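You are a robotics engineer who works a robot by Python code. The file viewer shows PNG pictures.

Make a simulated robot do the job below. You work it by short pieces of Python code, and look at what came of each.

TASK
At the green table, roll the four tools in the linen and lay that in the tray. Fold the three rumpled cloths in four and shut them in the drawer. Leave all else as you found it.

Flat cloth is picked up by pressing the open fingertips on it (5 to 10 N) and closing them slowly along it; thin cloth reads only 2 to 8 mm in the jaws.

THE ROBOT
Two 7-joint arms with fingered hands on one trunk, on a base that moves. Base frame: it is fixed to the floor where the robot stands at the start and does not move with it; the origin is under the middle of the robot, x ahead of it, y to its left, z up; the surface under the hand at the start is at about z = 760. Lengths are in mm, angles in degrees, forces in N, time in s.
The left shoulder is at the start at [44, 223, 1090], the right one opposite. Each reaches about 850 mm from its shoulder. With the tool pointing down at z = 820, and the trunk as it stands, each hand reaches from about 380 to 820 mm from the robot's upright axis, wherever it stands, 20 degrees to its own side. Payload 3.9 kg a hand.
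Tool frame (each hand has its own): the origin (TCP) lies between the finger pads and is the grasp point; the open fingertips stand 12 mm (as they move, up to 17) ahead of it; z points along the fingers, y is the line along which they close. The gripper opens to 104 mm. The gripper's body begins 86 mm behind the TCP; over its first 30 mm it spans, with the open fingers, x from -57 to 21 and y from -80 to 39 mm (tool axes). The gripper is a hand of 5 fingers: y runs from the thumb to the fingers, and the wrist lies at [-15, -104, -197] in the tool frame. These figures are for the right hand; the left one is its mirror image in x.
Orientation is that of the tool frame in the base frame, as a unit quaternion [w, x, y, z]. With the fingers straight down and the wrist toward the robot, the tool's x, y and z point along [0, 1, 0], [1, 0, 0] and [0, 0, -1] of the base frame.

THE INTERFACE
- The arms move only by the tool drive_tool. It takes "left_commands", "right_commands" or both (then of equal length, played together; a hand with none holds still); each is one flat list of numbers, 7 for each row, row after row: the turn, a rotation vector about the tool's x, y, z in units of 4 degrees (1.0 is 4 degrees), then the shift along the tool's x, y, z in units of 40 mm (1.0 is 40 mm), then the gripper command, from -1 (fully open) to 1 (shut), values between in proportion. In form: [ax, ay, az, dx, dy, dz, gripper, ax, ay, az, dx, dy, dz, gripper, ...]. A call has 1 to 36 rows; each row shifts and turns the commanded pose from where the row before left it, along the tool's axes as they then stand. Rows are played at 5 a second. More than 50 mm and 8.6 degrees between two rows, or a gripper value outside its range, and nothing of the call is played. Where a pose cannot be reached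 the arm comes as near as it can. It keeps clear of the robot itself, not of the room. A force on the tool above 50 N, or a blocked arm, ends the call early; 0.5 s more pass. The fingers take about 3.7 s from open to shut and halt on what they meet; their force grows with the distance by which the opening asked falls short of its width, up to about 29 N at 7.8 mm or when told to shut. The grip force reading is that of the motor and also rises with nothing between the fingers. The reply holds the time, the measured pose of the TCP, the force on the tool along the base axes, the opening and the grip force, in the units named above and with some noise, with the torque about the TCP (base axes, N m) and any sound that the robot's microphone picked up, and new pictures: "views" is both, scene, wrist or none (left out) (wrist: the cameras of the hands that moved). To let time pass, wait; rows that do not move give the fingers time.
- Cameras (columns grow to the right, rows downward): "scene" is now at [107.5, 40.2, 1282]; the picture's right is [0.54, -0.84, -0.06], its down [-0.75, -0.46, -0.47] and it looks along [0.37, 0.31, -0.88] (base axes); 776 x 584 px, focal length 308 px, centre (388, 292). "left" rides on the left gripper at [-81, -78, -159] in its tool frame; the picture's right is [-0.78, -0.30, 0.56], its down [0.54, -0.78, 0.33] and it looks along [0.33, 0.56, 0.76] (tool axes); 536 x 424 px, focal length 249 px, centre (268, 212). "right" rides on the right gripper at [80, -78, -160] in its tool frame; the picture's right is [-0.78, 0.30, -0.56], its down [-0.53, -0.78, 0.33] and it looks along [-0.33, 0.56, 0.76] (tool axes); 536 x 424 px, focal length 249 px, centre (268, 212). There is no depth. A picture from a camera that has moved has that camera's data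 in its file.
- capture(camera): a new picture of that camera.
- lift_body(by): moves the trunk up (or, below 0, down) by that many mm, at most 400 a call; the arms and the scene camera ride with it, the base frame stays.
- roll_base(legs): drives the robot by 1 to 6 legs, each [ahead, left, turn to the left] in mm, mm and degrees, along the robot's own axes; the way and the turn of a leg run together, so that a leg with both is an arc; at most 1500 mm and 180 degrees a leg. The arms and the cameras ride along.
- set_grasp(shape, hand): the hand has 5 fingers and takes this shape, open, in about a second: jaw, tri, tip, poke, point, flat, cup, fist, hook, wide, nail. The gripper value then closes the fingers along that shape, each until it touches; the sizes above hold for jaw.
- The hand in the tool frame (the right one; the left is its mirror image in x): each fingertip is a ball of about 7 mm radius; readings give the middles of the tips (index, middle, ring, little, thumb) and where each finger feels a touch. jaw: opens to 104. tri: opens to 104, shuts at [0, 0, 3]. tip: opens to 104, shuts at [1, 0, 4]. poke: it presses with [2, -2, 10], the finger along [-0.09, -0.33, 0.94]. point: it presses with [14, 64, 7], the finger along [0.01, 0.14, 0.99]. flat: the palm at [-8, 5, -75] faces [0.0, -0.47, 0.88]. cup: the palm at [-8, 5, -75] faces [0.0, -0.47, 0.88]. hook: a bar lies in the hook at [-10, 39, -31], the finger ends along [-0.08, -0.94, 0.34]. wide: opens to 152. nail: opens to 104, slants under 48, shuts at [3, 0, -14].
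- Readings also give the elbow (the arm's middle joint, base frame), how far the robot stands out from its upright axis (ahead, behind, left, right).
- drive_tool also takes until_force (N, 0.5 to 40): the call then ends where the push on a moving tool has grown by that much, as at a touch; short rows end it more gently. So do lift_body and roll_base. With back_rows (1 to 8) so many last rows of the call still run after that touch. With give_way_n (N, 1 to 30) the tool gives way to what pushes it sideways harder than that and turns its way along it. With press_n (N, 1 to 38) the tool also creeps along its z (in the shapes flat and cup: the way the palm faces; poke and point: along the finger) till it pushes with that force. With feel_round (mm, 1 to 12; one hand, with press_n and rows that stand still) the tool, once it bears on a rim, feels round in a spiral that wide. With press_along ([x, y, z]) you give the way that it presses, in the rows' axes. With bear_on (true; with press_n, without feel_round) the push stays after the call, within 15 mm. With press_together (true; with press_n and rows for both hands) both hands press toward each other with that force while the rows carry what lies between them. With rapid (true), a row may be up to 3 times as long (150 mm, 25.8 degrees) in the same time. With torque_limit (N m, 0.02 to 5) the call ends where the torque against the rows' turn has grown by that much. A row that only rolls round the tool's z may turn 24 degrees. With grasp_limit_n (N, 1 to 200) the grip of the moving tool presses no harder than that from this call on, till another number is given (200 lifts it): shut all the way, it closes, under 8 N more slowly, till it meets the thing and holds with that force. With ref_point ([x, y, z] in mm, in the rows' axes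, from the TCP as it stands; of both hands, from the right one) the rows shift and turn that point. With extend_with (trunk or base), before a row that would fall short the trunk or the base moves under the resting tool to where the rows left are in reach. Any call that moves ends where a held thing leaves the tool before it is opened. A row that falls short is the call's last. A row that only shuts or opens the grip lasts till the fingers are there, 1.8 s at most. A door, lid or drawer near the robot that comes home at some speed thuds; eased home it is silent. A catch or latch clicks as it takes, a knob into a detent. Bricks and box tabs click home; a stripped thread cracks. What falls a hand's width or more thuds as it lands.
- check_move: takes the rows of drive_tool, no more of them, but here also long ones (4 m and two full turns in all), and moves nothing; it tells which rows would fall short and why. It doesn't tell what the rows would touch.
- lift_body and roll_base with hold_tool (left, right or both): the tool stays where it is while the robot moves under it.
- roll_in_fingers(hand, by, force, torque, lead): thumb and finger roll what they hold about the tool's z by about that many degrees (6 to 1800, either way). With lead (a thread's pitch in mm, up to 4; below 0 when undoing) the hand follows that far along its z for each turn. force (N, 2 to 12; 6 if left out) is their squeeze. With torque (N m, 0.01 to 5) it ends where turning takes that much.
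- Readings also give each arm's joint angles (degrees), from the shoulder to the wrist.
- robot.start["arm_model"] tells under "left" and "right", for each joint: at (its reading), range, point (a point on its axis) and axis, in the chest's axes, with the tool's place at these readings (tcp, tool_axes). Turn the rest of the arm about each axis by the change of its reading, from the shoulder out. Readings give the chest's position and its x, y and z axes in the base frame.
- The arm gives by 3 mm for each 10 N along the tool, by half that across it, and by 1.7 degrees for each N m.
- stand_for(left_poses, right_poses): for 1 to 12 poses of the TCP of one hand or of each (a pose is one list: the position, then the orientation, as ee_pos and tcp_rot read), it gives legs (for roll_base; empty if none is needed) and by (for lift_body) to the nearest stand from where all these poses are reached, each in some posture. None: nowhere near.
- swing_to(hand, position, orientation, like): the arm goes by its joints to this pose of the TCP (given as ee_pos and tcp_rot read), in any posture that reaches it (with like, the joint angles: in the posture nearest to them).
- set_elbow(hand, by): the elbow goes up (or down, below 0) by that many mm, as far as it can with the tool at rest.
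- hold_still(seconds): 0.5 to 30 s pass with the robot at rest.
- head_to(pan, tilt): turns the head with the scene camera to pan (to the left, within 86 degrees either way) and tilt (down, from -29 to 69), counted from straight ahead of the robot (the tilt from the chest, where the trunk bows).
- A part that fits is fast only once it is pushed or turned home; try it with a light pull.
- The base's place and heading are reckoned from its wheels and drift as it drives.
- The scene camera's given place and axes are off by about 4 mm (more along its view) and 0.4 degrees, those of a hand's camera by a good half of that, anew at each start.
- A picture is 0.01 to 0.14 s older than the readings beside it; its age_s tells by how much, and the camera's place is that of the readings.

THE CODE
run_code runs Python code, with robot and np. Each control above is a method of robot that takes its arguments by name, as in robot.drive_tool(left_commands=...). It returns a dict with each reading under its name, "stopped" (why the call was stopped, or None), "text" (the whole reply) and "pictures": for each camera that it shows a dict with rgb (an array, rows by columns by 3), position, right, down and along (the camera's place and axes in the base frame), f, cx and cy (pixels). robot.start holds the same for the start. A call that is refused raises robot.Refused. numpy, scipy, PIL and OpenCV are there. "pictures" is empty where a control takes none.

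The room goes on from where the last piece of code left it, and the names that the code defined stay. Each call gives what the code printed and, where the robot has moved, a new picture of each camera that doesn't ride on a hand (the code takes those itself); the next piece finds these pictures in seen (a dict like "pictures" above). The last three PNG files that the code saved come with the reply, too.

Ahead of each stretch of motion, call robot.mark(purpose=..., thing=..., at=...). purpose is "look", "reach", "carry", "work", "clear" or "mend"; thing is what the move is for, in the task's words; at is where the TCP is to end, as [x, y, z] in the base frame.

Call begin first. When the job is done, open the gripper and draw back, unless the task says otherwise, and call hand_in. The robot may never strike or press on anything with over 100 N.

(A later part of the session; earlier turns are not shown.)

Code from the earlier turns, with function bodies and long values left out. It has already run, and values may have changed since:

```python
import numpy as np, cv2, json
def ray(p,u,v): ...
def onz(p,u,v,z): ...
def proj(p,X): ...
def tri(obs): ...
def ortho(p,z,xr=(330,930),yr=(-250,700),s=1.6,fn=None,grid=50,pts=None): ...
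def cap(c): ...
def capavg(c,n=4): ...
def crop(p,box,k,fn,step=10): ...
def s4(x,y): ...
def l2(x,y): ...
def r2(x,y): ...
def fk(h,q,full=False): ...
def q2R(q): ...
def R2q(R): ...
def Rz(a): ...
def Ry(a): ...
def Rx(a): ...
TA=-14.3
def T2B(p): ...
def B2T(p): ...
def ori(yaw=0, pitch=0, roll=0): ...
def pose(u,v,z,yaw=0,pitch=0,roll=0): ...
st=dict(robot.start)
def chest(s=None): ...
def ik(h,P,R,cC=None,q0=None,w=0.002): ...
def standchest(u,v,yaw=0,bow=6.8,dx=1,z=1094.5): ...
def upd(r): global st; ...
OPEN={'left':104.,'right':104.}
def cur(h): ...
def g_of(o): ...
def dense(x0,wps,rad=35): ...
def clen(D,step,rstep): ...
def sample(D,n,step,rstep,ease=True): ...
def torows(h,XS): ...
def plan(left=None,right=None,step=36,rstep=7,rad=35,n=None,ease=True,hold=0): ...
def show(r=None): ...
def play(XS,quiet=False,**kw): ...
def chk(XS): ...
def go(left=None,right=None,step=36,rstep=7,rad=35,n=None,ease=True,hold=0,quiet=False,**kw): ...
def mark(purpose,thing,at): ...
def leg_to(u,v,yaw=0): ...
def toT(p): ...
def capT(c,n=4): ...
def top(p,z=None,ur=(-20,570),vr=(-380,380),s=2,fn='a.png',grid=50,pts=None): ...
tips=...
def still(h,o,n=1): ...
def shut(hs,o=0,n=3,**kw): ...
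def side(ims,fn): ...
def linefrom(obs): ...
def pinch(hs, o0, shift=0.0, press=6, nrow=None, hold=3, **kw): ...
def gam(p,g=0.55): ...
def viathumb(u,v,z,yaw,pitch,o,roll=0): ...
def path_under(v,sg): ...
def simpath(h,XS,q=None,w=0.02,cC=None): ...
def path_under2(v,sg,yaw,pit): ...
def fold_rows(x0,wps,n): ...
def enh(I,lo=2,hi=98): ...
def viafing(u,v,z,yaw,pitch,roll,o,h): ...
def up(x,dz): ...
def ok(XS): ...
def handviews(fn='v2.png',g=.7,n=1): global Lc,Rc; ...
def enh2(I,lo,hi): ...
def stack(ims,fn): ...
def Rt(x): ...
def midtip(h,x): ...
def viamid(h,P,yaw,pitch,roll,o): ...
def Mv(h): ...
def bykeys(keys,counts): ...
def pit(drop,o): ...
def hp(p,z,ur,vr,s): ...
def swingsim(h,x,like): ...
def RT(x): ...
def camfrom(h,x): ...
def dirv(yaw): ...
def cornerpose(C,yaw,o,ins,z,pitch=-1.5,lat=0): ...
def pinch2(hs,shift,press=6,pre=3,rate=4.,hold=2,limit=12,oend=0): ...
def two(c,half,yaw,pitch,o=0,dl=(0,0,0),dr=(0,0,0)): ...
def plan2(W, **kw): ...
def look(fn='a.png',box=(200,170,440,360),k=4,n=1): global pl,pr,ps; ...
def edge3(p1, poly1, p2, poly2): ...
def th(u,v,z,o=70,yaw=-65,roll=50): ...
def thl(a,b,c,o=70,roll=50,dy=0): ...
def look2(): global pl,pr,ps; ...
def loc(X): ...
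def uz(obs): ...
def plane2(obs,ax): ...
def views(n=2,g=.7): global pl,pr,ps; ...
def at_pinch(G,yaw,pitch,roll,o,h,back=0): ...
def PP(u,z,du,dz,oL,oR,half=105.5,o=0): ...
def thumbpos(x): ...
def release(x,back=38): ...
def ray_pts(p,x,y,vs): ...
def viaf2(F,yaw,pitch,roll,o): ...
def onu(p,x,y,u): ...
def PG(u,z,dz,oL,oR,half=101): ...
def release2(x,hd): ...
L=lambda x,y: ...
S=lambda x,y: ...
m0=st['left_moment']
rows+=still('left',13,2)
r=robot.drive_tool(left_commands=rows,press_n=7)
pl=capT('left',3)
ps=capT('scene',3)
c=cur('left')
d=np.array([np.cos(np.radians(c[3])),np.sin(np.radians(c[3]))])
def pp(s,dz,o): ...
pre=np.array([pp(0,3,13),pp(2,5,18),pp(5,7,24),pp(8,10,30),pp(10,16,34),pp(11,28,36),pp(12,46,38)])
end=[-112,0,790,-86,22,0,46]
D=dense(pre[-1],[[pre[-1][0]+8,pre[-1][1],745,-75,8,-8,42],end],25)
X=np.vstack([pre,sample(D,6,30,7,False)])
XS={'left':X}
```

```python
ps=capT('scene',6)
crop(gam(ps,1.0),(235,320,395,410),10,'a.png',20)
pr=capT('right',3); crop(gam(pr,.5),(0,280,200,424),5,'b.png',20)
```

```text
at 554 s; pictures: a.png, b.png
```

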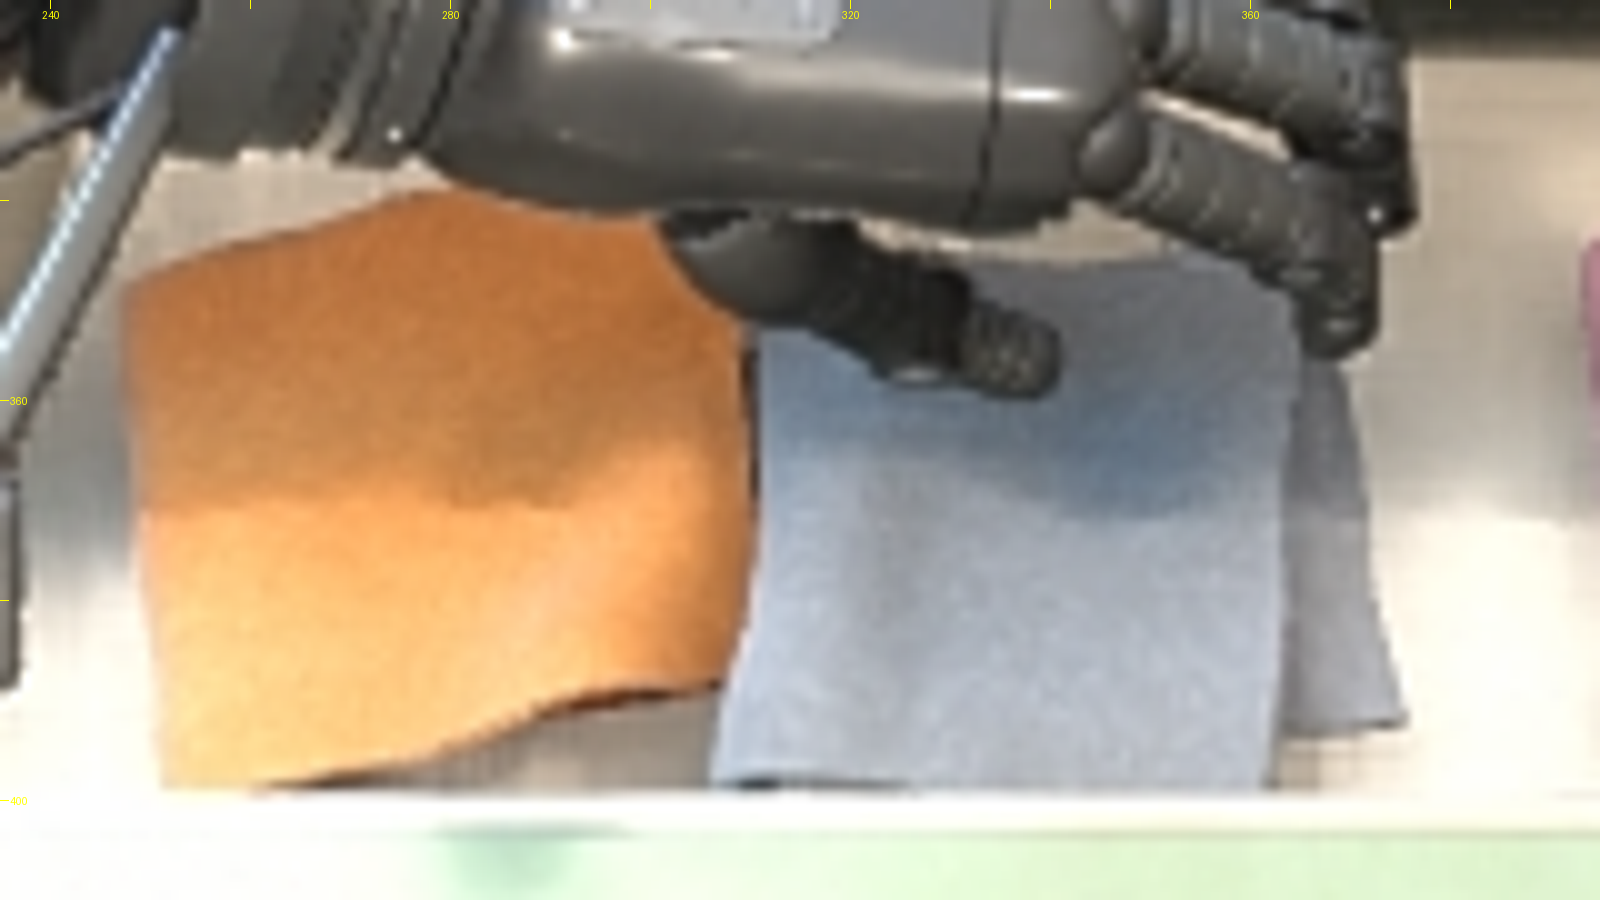

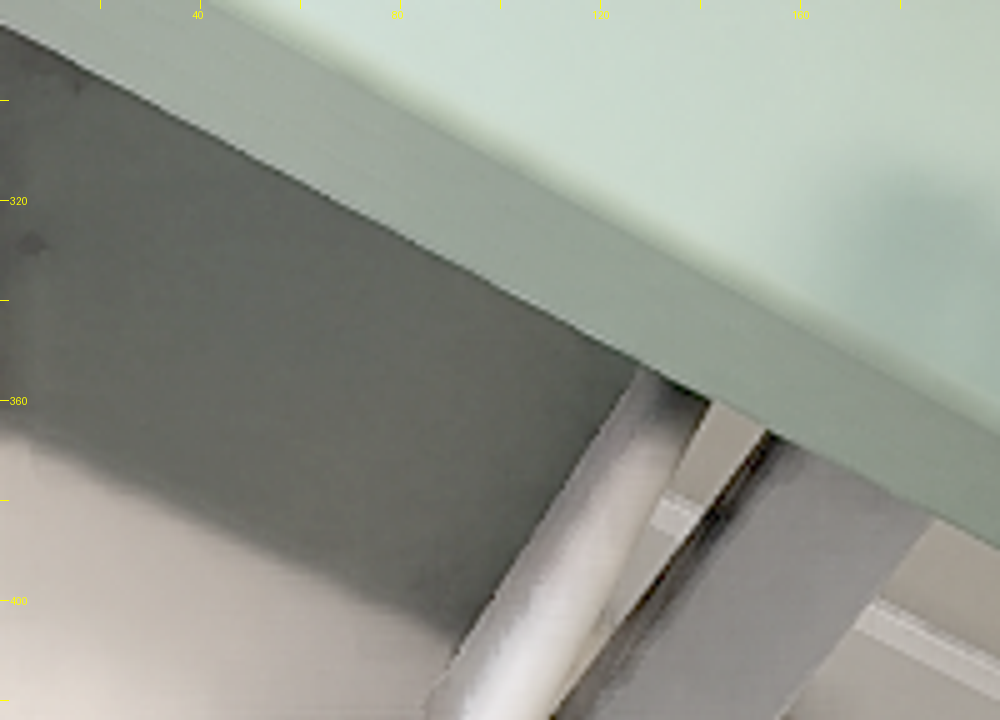

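```python
xa=viathumb(-96,16,672,-88,24,46); xd=viathumb(-96,16,649,-88,24,46)
XS=plan(left=[xa],step=28,rad=25)
if ok(XS):
    mark('mend','grey cloth',xd)
    play(XS,quiet=True)
    r=go(left=[xd],n=6,ease=False,until_force=4)
    print(tips('left').round(1))
    pl=capT('left',2); crop(gam(pl,.6),(170,170,400,424),4,'a.png',20)
```

```text
L [-95.  -10.9 668.5 -88.2  23.7   0.3] w 45.1 gf 0.1 F [-0.6, 0.5, 3.7] q [  76   44 -116   99  -10   18   62]
R [   4.9 -319.4  859.2    9.9   46.    -0.1] w 44.8 gf 0.1 F [0.2, 0.2, -0.3] q [ 53  79 -83 133 -40 -49 111]
t 557.2 stopped: stopped in row 6 (left hand): the force on the tool changed by as much as was asked; the commanded pose now lies on the row's line, as far along as the tool got
  | left joints allow a turn about the tool's z of: [250.0, -190.0] | stopped in row 6 (left hand): the force on the tool changed by as much as was asked; the commanded pose now lies on the row's line, as far along as the tool got
[[-99.9 -40.5 675.8]
 [-83.  -40.1 676.9]
 [-66.7 -37.2 680.7]
 [-52.6 -34.3 692.3]
 [-95.8  15.7 653.6]]
at 557 s; pictures: scene, a.png
```

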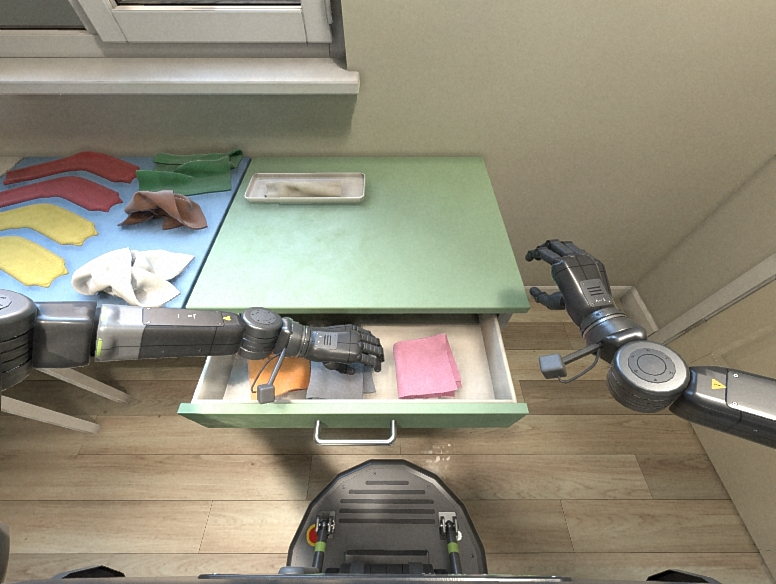

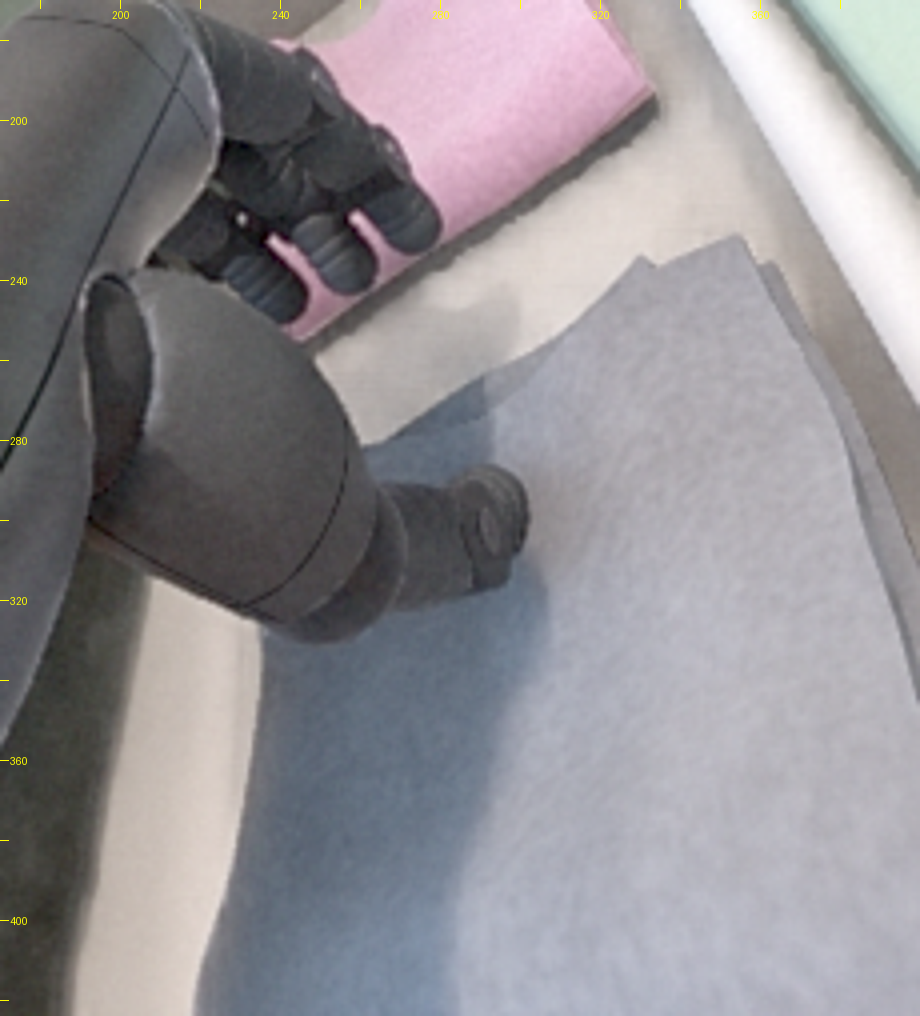

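```python
c=cur('left'); xe=c.copy(); xe[0]+=6; xe[1]-=26; xe[2]-=0.3
mark('mend','grey cloth',xe)
r=go(left=[xe],n=5)
print(tips('left').round(1))
pl=capT('left',2); crop(gam(pl,.6),(170,170,400,424),4,'a.png',20)
ps=capT('scene',3); top(gam(ps,.7),640,(-190,20),(-260,290),3,'b.png',20)
```

```text
L [-89.6 -35.5 668.3 -88.1  23.8   0.3] w 46.4 gf 0.1 F [-0.6, 1.6, 4.0] q [  76   40 -116   98   -9   16   64]
R [   4.9 -319.3  859.3    9.9   46.    -0.1] w 44.8 gf 0.0 F [0.2, 0.2, -0.3] q [ 53  79 -83 133 -40 -49 111]
t 558.6 stopped: None
  | left joints allow a turn about the tool's z of: [250.0, -190.0]
[[-94.4 -65.1 675.7]
 [-77.5 -64.6 676.8]
 [-61.2 -61.8 680.5]
 [-47.1 -58.8 692.2]
 [-91.2  -9.1 653. ]]
at 559 s; pictures: scene, a.png, b.png
```

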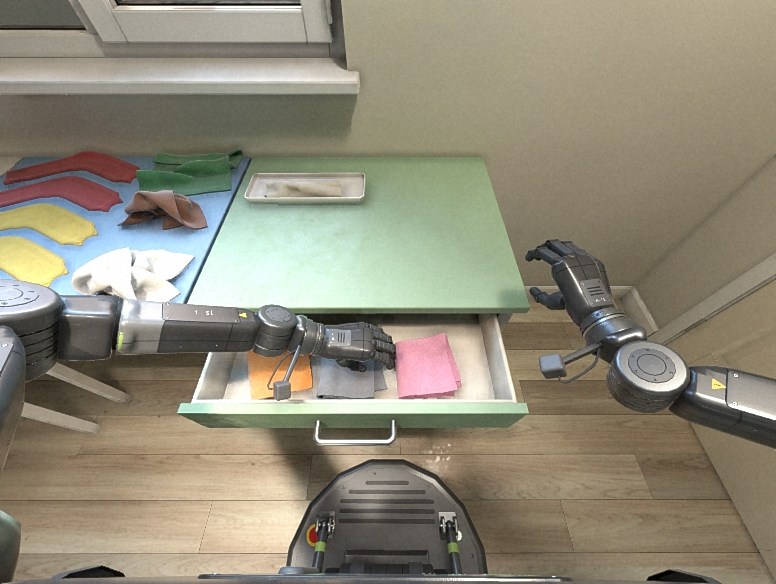

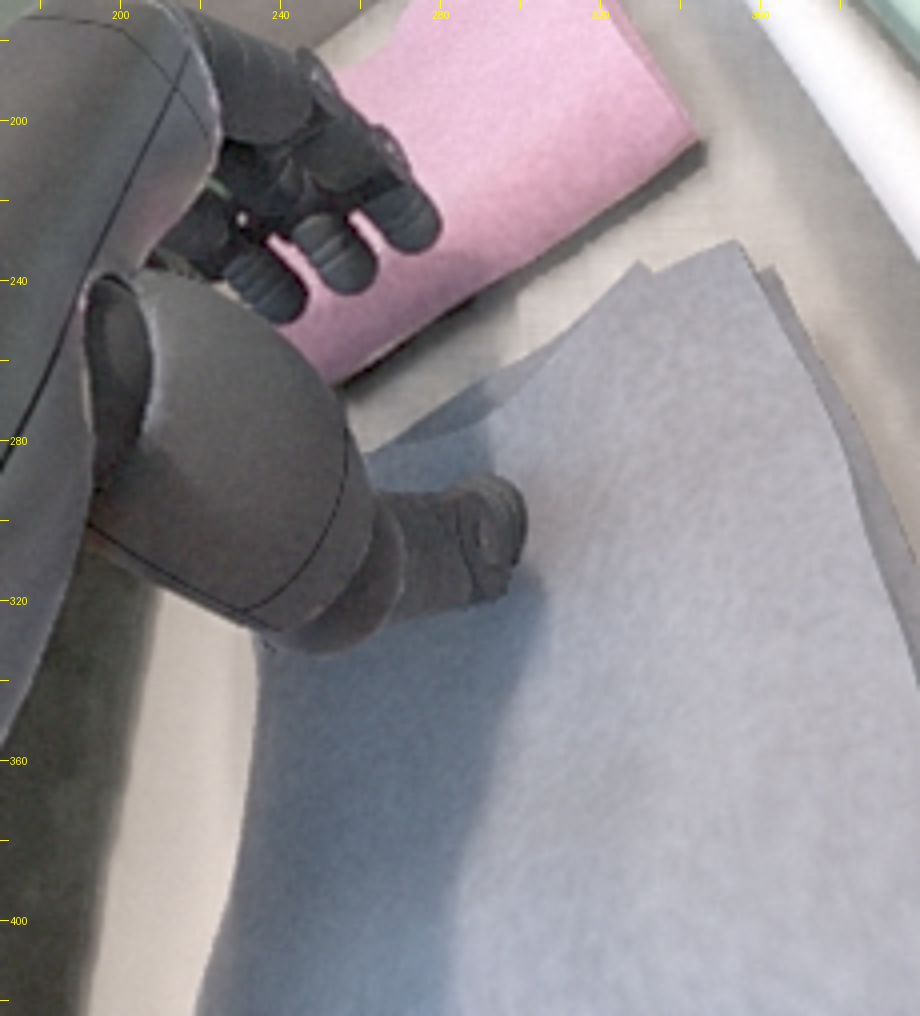

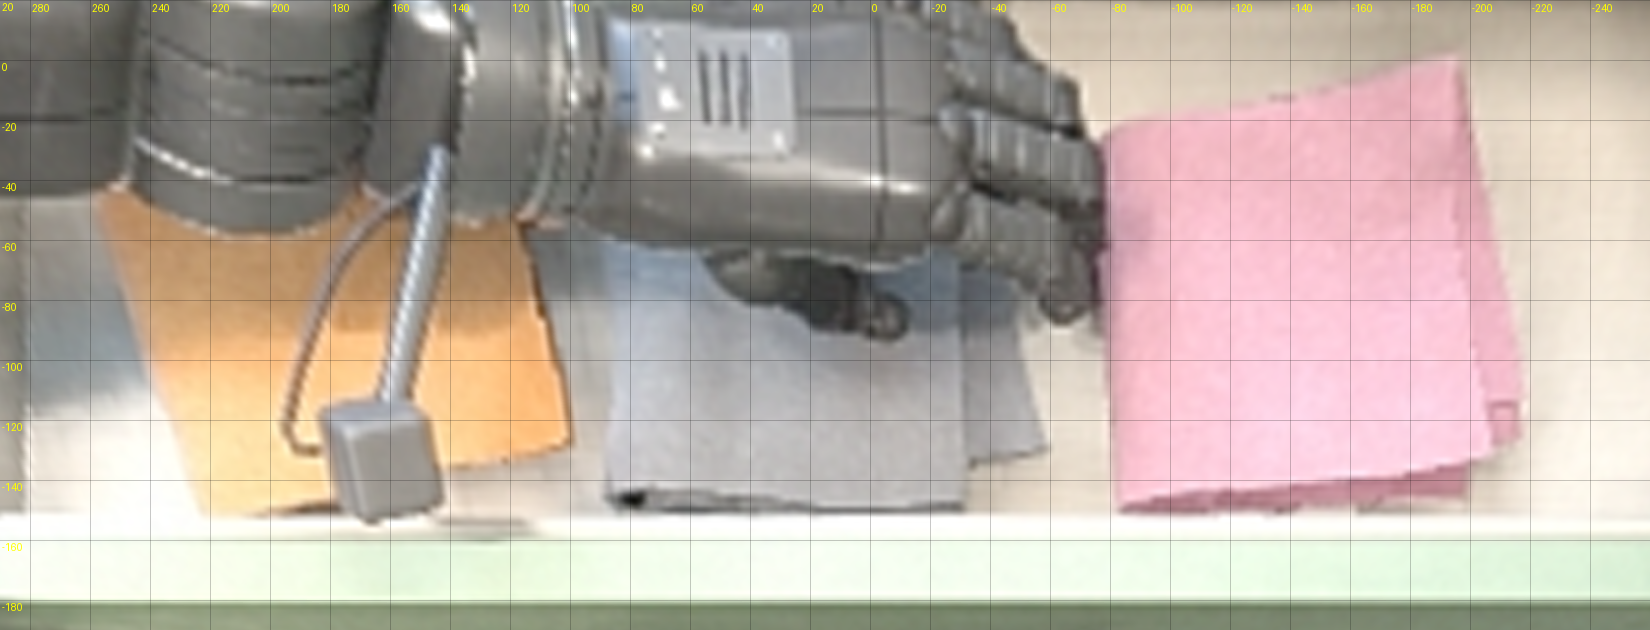

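```python
c=cur('left')
w=[[c[0],c[1],c[2]+16,c[3],c[4],0,46],[c[0]-6,c[1]+10,750,-86,27,0,50],[-85,90,830,-70,34,0,56],[-45,255,865,-40,42,0,60]]
XS=plan(left=w,step=34,rad=35)
print([q[0].tolist() for q in simpath('left',XS['left'])])
if ok(XS):
    mark('clear','grey cloth',w[-1])
    play(XS)
    ps=capT('scene',5)
    top(gam(ps,.8),640,(-190,30),(-260,290),3,'a.png',20)
    pl=capT('left',3); crop(gam(pl,.7),(236,150,536,424),4,'b.png',20)
```

```text
[[79, 41, -117, 100, -9, 16, 65], [82, 44, -118, 105, -8, 15, 67], [85, 49, -118, 110, -8, 15, 68], [86, 55, -117, 114, -7, 15, 68], [87, 61, -116, 116, -6, 16, 68], [88, 67, -115, 119, -6, 17, 68], [88, 73, -114, 120, -5, 19, 67], [88, 79, -112, 121, -2, 20, 66], [86, 83, -110, 121, 3, 21, 61], [85, 88, -110, 120, 10, 21, 56], [86, 91, -110, 120, 17, 22, 50], [87, 94, -111, 119, 23, 22, 45], [88, 96, -112, 118, 27, 23, 42], [89, 97, -113, 117, 29, 23, 41]]
L [-44.  254.9 861.9 -39.6  42.1  -0.7] w 59.1 gf 0.0 F [-0.3, -0.2, 0.1] q [  80   96 -105  117   33   24   38]
R [   4.3 -318.4  860.     9.8   46.    -0. ] w 44.8 gf 0.1 F [0.5, 0.1, -0.4] q [ 53  79 -83 133 -40 -49 111]
t 562.4 stopped: None
  | left joints allow a turn about the tool's z of: [260.0, -10.0]
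at 562 s; pictures: scene, a.png, b.png
```

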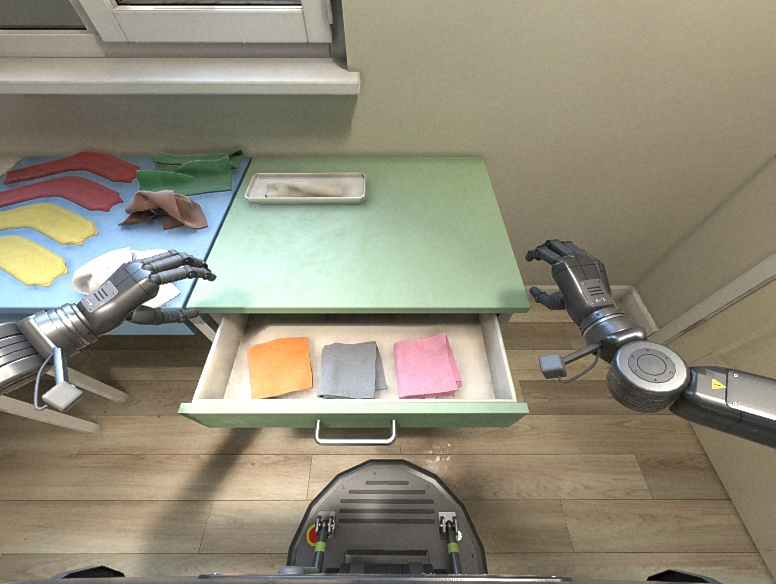

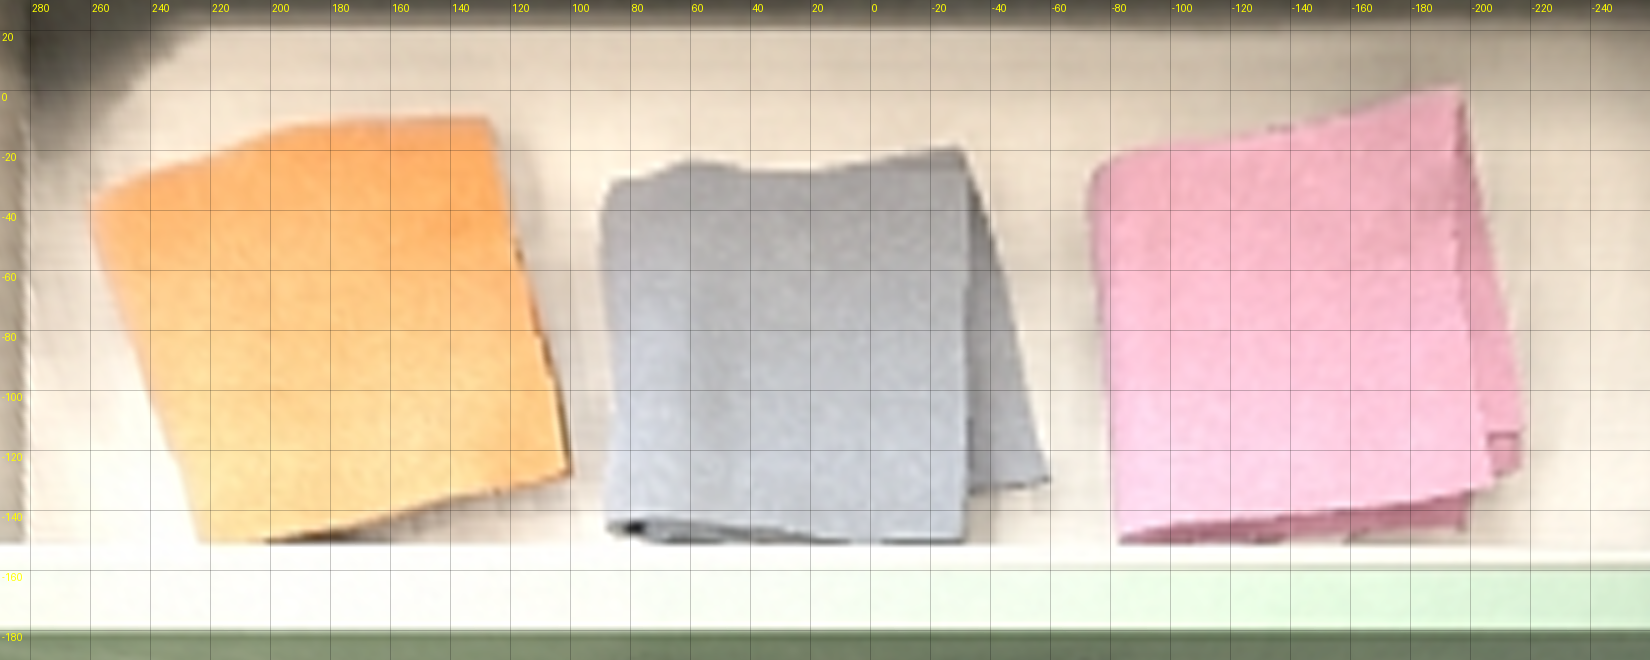

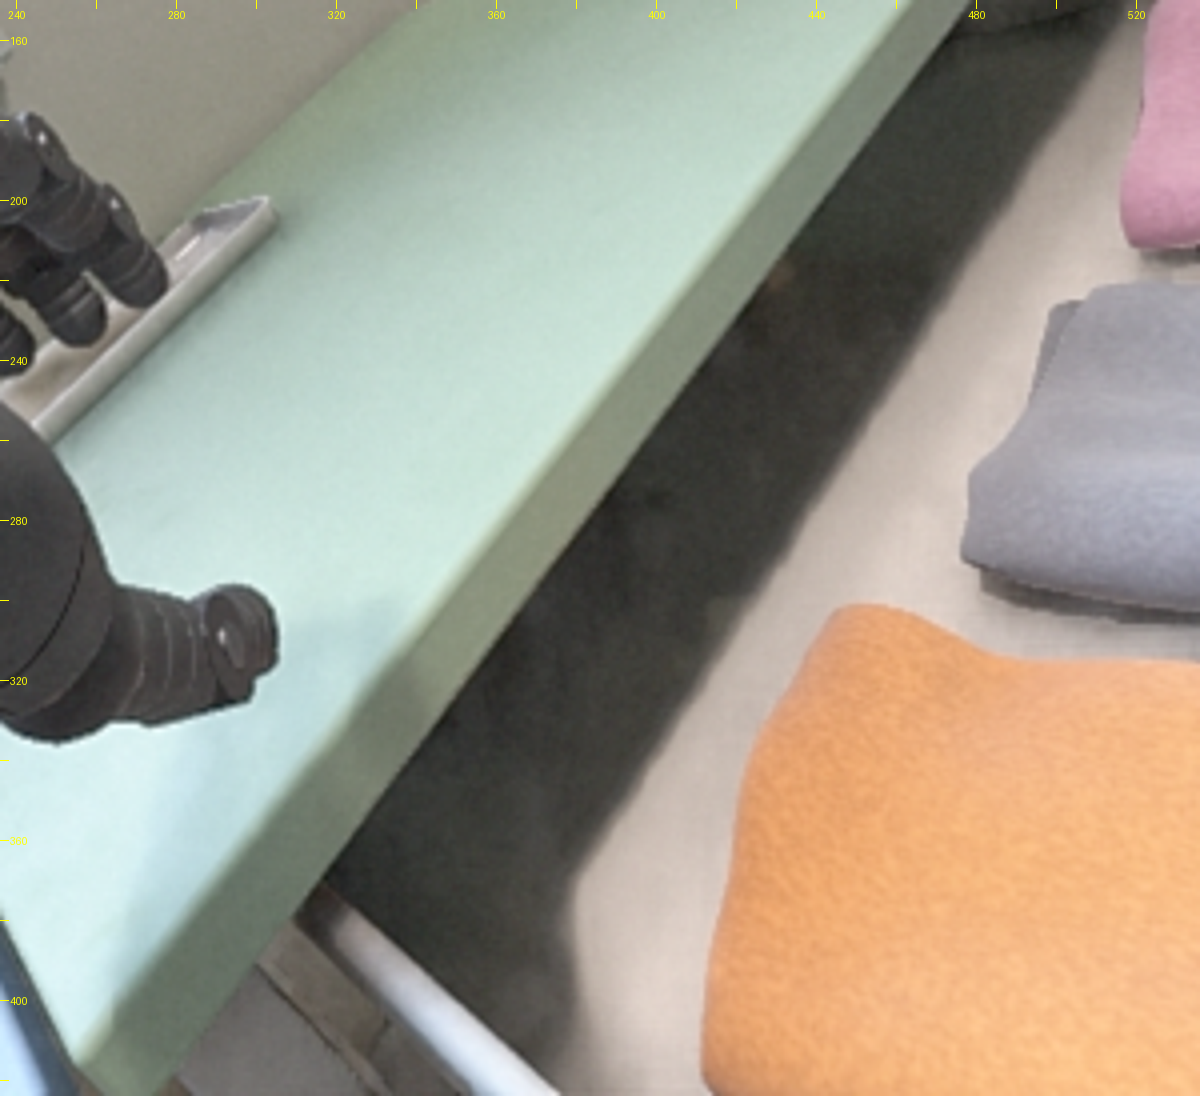

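```python
leg=leg_to(-655,-10); print(leg, st['stands out'], st['trunk travel left (down, up)'])
mark('reach','drawer',[-234,-15,673])
r=robot.roll_base(legs=[leg]); upd(r); show(r)
b=st['robot x, y, heading']; print(B2T([b[0],b[1],0]),b[2]-TA)
ps=capT('scene',4)
top(gam(ps,.8),673,(-300,-100),(-330,330),2,'a.png',20)
top(gam(ps,.8),760,(-60,570),(-400,400),1,'b.png',50)
```

```text
[-187.6, 51.2, 0.0] [510.0, 410.0, 610.0, 610.0] [-211.0, 181.0]
L [-229.1  307.4  862.2  -39.5   42.2   -0.6] w 59.1 gf 0.0 F [-0.5, -0.1, 0.0] q [  80   96 -105  117   33   24   38]
R [-178.9 -265.9  860.5   10.2   46.1   -0.1] w 44.8 gf 0.0 F [0.2, 0.2, -0.6] q [ 53  79 -83 133 -40 -49 111]
t 564.4 stopped: None
[-655.7   -7.1    0. ] 0.20000000000000107
at 564 s; pictures: scene, a.png, b.png
```

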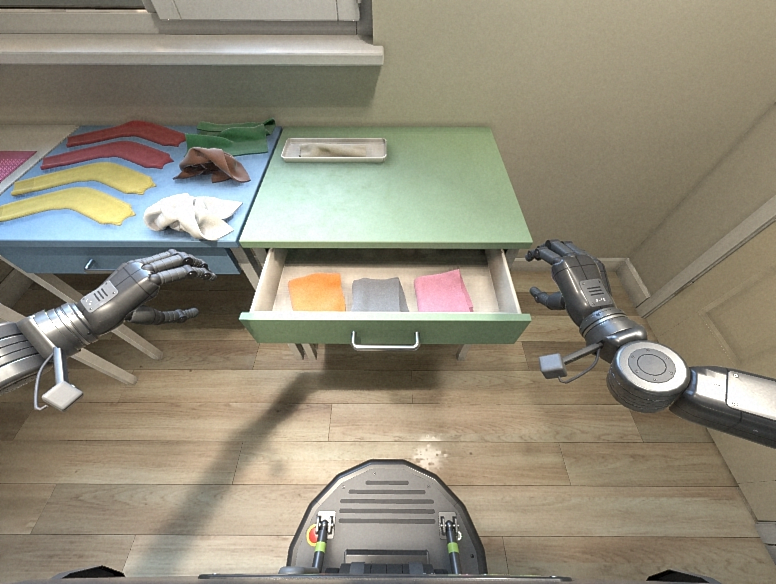

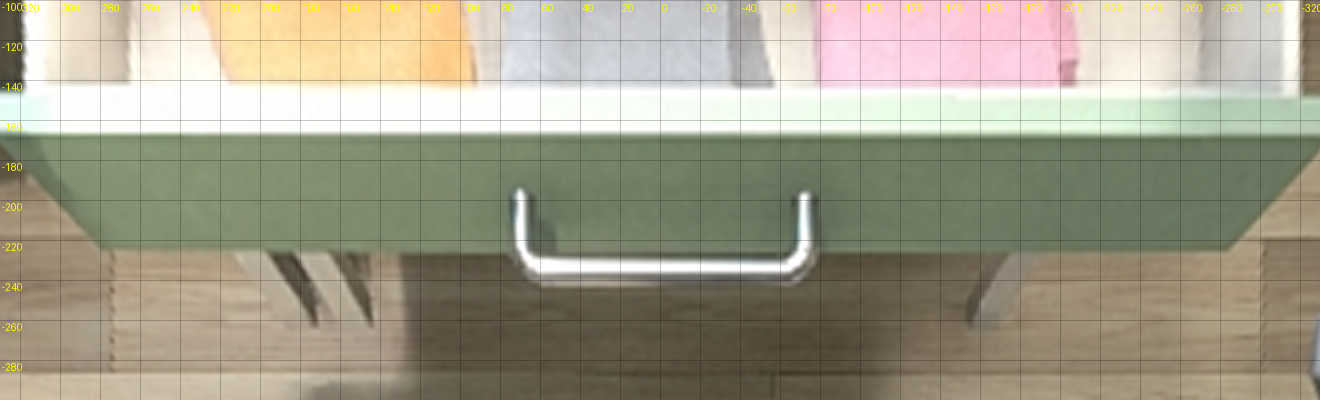

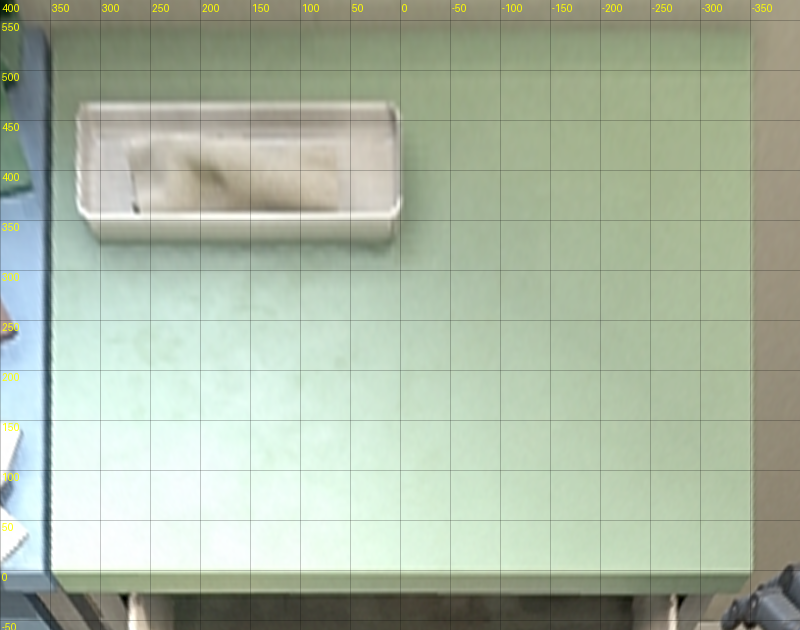

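```python
g=[-231,-10,670.5,0,48,0,36]
pre=[-264,-10,700.5,0,48,0,38]
w=[[-262,-110,790,6,47,0,42],pre,g]
XS=plan(right=w,step=36,rad=40)
print(len(XS['right'])); print([ (q[0].tolist(),q[1]) for q in simpath('right',XS['right'])])
chk(XS)
X2=np.vstack([XS['right'],[[-231+26*k,-10,670.5,0,48,0,36] for k in range(1,9)]])
chk({'right':X2}); print([ (q[0].tolist(),q[1]) for q in simpath('right',X2)][-9:])
```

```text
13
[([52, 77, -84, 134, -41, -53, 109], np.float64(0.0)), ([50, 72, -86, 136, -42, -60, 105], np.float64(0.0)), ([47, 67, -87, 136, -44, -66, 102], np.float64(0.0)), ([44, 61, -89, 137, -47, -72, 99], np.float64(0.0)), ([42, 55, -90, 136, -50, -78, 96], np.float64(0.0)), ([39, 48, -92, 134, -53, -82, 93], np.float64(0.0)), ([37, 42, -93, 130, -56, -86, 92], np.float64(0.0)), ([35, 36, -93, 124, -58, -88, 92], np.float64(0.0)), ([34, 30, -94, 118, -59, -89, 93], np.float64(0.0)), ([32, 24, -94, 111, -61, -90, 94], np.float64(0.0)), ([32, 20, -94, 103, -61, -90, 97], np.float64(0.0)), ([32, 19, -93, 99, -60, -88, 100], np.float64(0.0)), ([33, 18, -93, 97, -60, -86, 102], np.float64(0.0))]
check: every row is in reach
right fingertips at the last pose, as now bent (base frame): [[217.0, 296.0, 689.0], [212.0, 280.0, 689.0], [205.0, 264.0, 692.0], [195.0, 252.0, 701.0], [175.0, 300.0, 644.0]]
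check: every row is in reach
right fingertips at the last pose, as now bent (base frame): [[418.0, 245.0, 689.0], [414.0, 228.0, 689.0], [407.0, 212.0, 692.0], [396.0, 201.0, 701.0], [376.0, 249.0, 644.0]]
[([33, 18, -93, 97, -60, -86, 102], np.float64(0.0)), ([35, 18, -91, 94, -58, -84, 102], np.float64(0.0)), ([37, 17, -90, 91, -56, -81, 103], np.float64(0.0)), ([39, 16, -89, 87, -54, -78, 104], np.float64(0.0)), ([41, 15, -87, 84, -53, -75, 106], np.float64(0.0)), ([43, 14, -87, 79, -51, -71, 107], np.float64(0.0)), ([45, 12, -86, 74, -50, -68, 108], np.float64(0.0)), ([47, 10, -85, 69, -50, -65, 110], np.float64(0.0)), ([49, 8, -84, 63, -49, -61, 112], np.float64(0.0))]
at 564 s; pictures: scene
```

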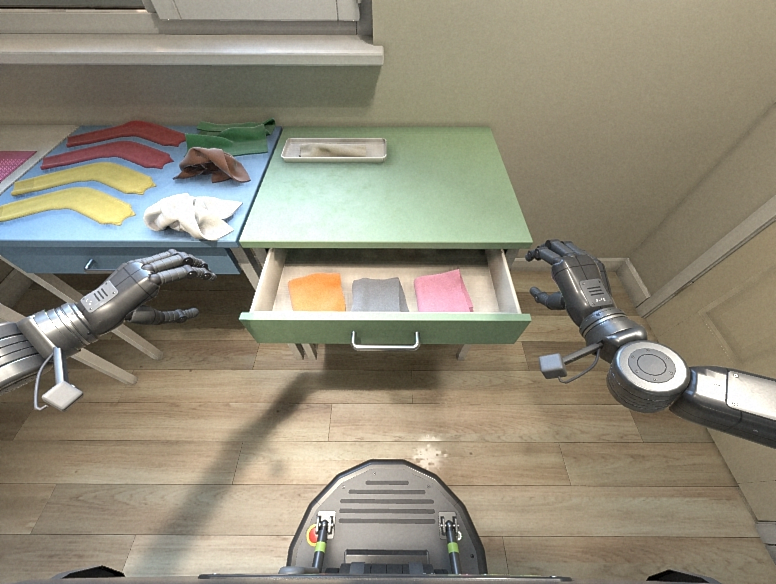

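```python
XS=plan(right=w,step=36,rad=25)
mark('reach','drawer',g)
play(XS)
pr=capT('right',2); crop(gam(pr,.7),(150,150,400,360),4,'a.png',20)
print(proj(pr,np.array([-234,-10,673.])),proj(pr,np.array([-234,40,673.])),tips('right').round(1))
```

```text
L [-228.5  307.9  861.6  -39.3   42.1   -0.8] w 59.1 gf 0.1 F [-0.3, -0.1, -0.1] q [  80   96 -105  117   33   23   37]
R [-230.1  -11.2  669.5    0.    47.8   -0.1] w 35.6 gf 0.0 F [0.4, 0.1, -0.6] q [ 32  19 -92  97 -60 -86 102]
t 568.2 stopped: None
  | right joints allow a turn about the tool's z of: [90.0, -310.0]
[267.8 256.1] [211.2 221.3] [[-210.2   -5.9  684.5]
 [-210.5  -21.8  685.5]
 [-212.7  -39.3  688.7]
 [-219.8  -52.6  698.7]
 [-245.1  -11.6  648.7]]
at 568 s; pictures: scene, a.png
```

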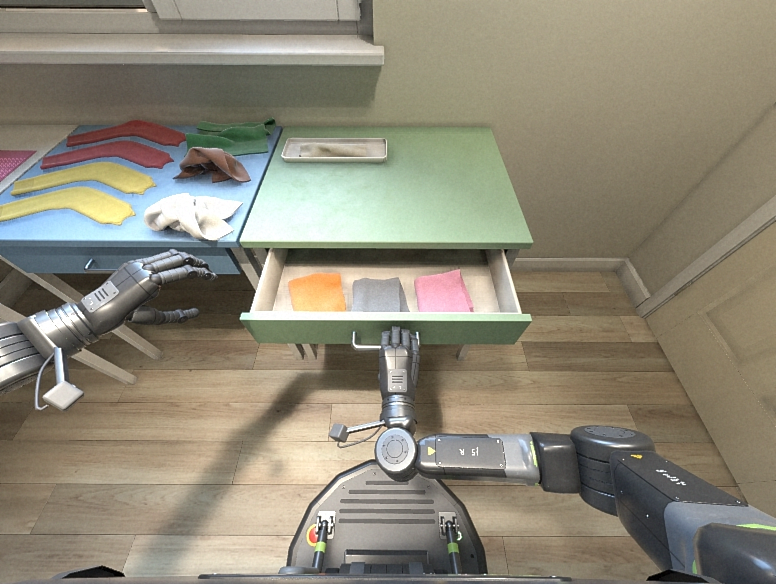

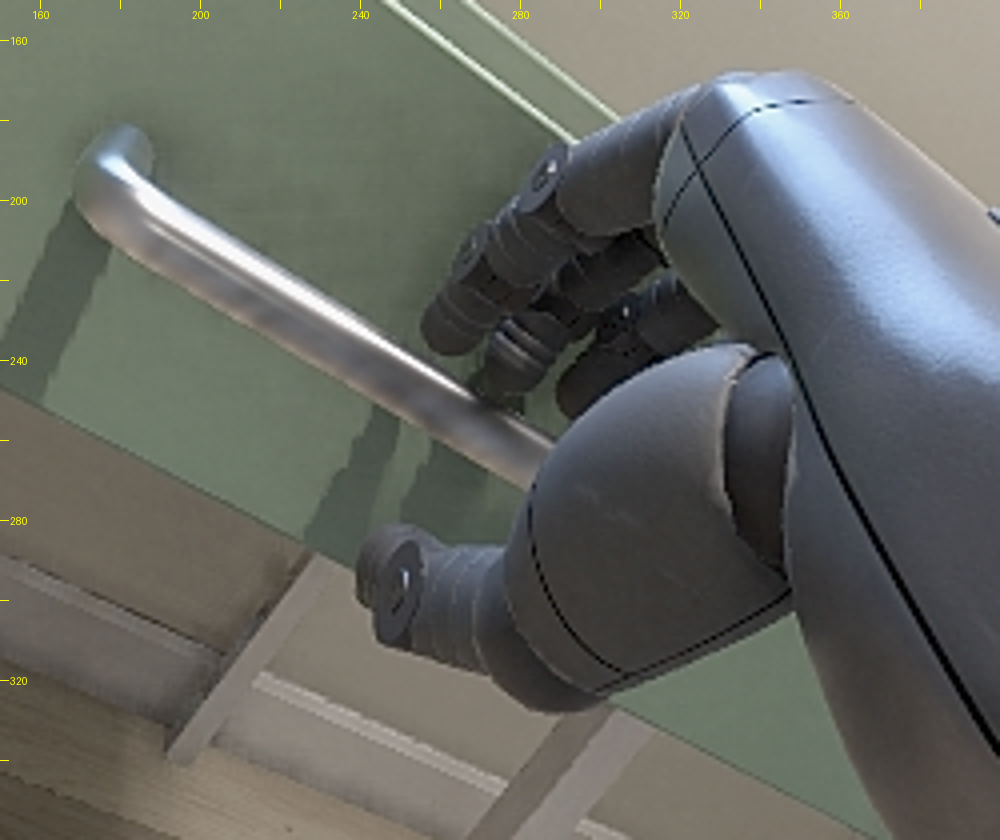

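```python
mark('work','drawer',[-22,-11,670])
shut('right',0,n=3,grasp_limit_n=200)
print(tips('right').round(1))
c=cur('right'); 
if 5<st['right_grip_width']<16:
    s=np.array([4,11,21,34,49,65,82,99,116,132,147,160,171,179,184,187.])
    X=np.array([[c[0]+k,c[1],c[2],c[3],c[4],c[5],0] for k in s])
    r=play({'right':X},give_way_n=8)
    print(tips('right').round(1))
    pr=capT('right',2); crop(gam(pr,.7),(100,60,460,360),3,'a.png',20)
```

```text
L [-227.8  307.9  861.3  -39.3   42.1   -0.8] w 59.1 gf 0.1 F [-0.7, -0.1, 0.1] q [  80   96 -105  117   33   23   37]
R [-227.4  -11.5  668.4    0.2   47.8   -0.2] w 0.0 gf 28.6 F [5.8, -0.7, -0.7] q [ 33  19 -92  96 -60 -86 102]
t 570.6 stopped: None
  | right joints allow a turn about the tool's z of: [90.0, -310.0]
[[-220.    -4.3  669. ]
 [-224.6  -22.6  666.9]
 [-221.7  -38.5  674.2]
 [-228.8  -53.7  684.6]
 [-229.8  -10.7  663.5]]
at 571 s; pictures: scene
```

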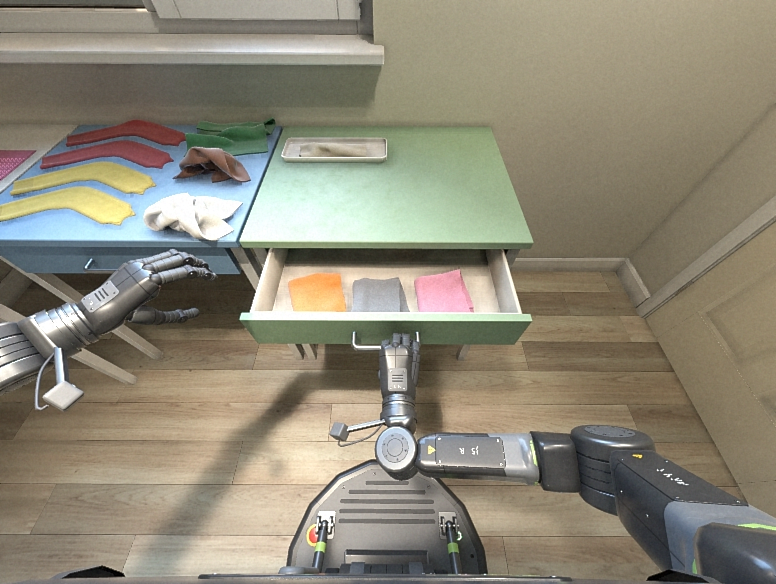

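```python
c=cur('right')
s=np.array([5,11,17,25,36,50,66,83,100,117,134,150,164,176,185,191,194.])
f=np.clip(s/110,0,1)
X=np.array([[c[0]+k,c[1],c[2]-2*a,0,48+10*a,0,0] for k,a in zip(s,f)])
Xf=np.vstack([X,[[-2,c[1],c[2]-2,0,58,0,0]]])
if ok({'right':Xf}):
    print([q[0].tolist() for q in simpath('right',Xf)][::3])
    r=play({'right':X})
    print(tips('right').round(1))
    pr=capT('right',2); crop(gam(pr,.7),(100,20,460,360),3,'a.png',20)
```

```text
[[33, 19, -92, 95, -60, -85, 103], [34, 18, -92, 92, -61, -84, 105], [37, 16, -91, 84, -62, -80, 110], [41, 12, -90, 72, -64, -76, 117], [44, 9, -89, 63, -63, -71, 121], [47, 6, -89, 57, -62, -68, 124]]
L [-229.2  308.   861.9  -39.4   42.3   -0.6] w 59.1 gf 0.0 F [-0.7, 0.1, 0.1] q [  80   96 -105  117   33   23   38]
R [-43.7 -10.2 662.9   0.   57.7   0.2] w 0.0 gf 28.9 F [-16.6, 4.2, -0.7] q [ 46   7 -88  58 -63 -68 123]
t 574.3 stopped: None
  | right joints allow a turn about the tool's z of: [80.0, -120.0]
[[-43.2  -4.3 659.7]
 [-44.7 -19.7 660.1]
 [-44.2 -37.7 666.4]
 [-53.7 -52.7 670.4]
 [-45.  -12.5 659.4]]
at 574 s; pictures: scene, a.png
```

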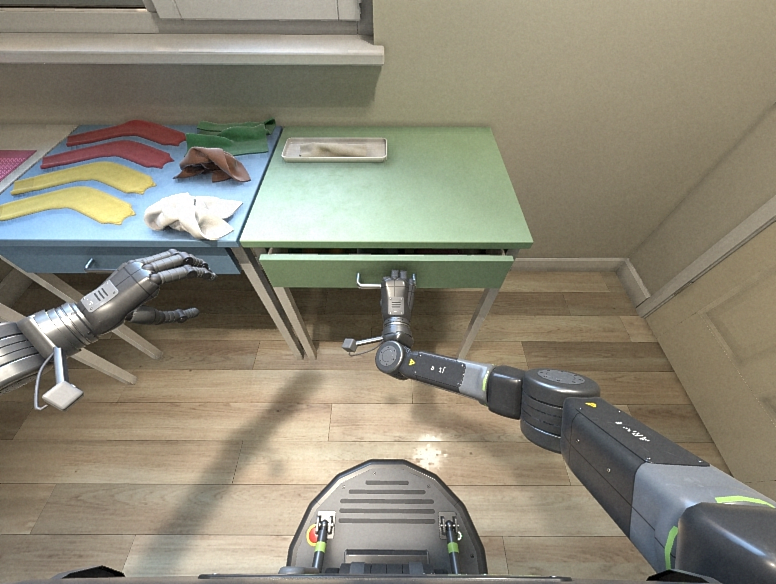

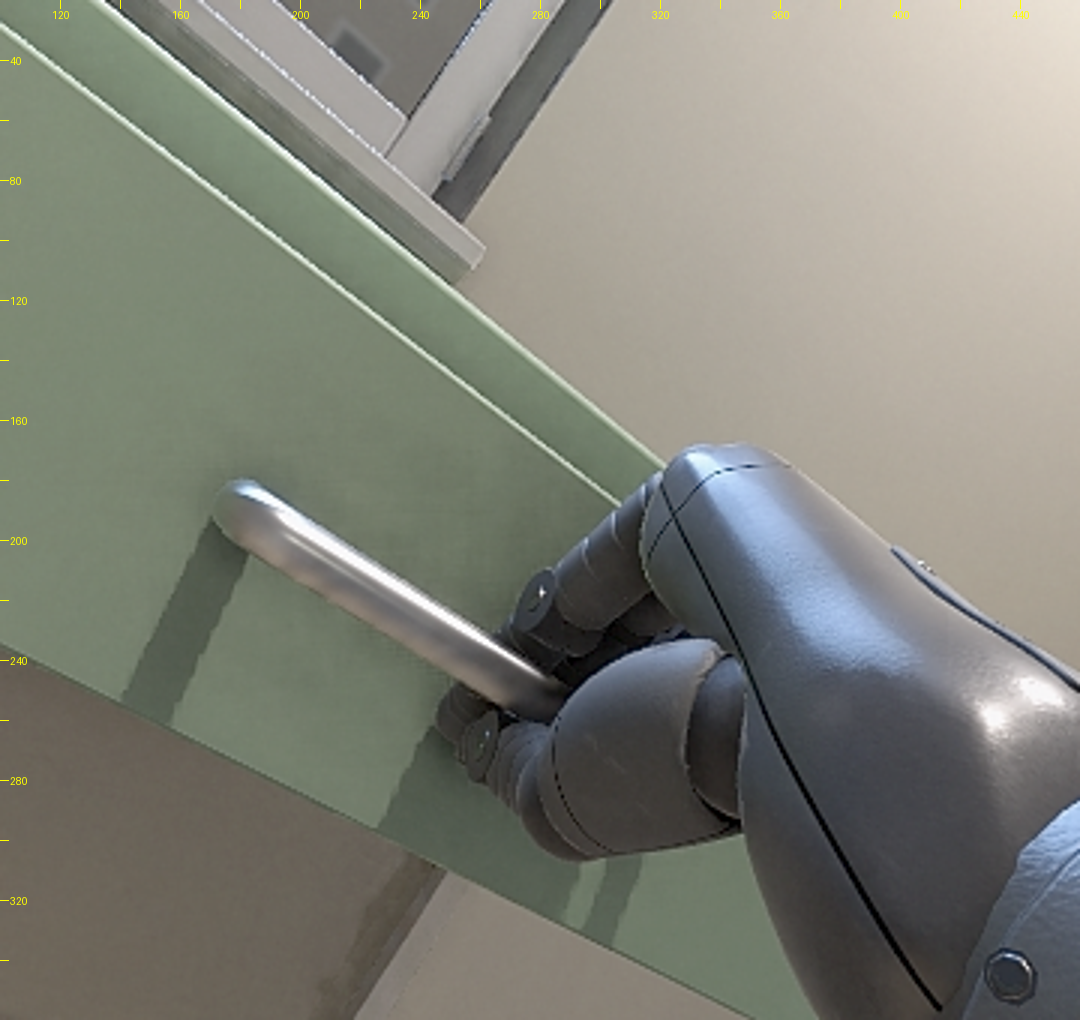

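```python
R=RT(cur('right')); dvec=R.T@np.array([1.,0,0])
steps=[5]*7+[4]*3+[3]*6
rows=[]
for k in steps: rows+=[0,0,0]+list(dvec*k/40)+[1.0]
mark('work','drawer',[2,-10,663])
r=robot.drive_tool(right_commands=[float(a) for a in rows],until_force=9); upd(r); show(r)
print(tips('right').round(1))
ps=capT('scene',4); crop(gam(ps,.7),(230,220,550,330),5,'a.png',20)
top(gam(ps,.8),673,(-80,100),(-380,380),2,'b.png',20)
```

```text
L [-228.5  307.6  861.6  -39.5   42.1   -0.7] w 59.1 gf 0.0 F [-0.6, -0.1, 0.0] q [  80   96 -105  117   33   23   38]
R [  0.5 -10.  662.    0.3  57.8  -0.1] w 0.0 gf 29.1 F [-8.3, 0.4, 0.5] q [ 49   1 -87  44 -64 -62 130]
t 577.4 stopped: stopped in row 13 (right hand): the force on the tool changed by as much as was asked; the commanded pose now lies on the row's line, as far along as the tool got
  | right joints allow a turn about the tool's z of: [40.0, -230.0] | heard: thud | stopped in row 13 (right hand): the force on the tool changed by as much as was asked; the commanded pose now lies on the row's line, as far along as the tool got
[[  1.9  -4.  659.4]
 [  1.  -21.  660.7]
 [  0.  -37.5 665.6]
 [ -8.3 -52.  669.9]
 [ -0.8 -12.5 659.3]]
at 577 s; pictures: scene, a.png, b.png
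```

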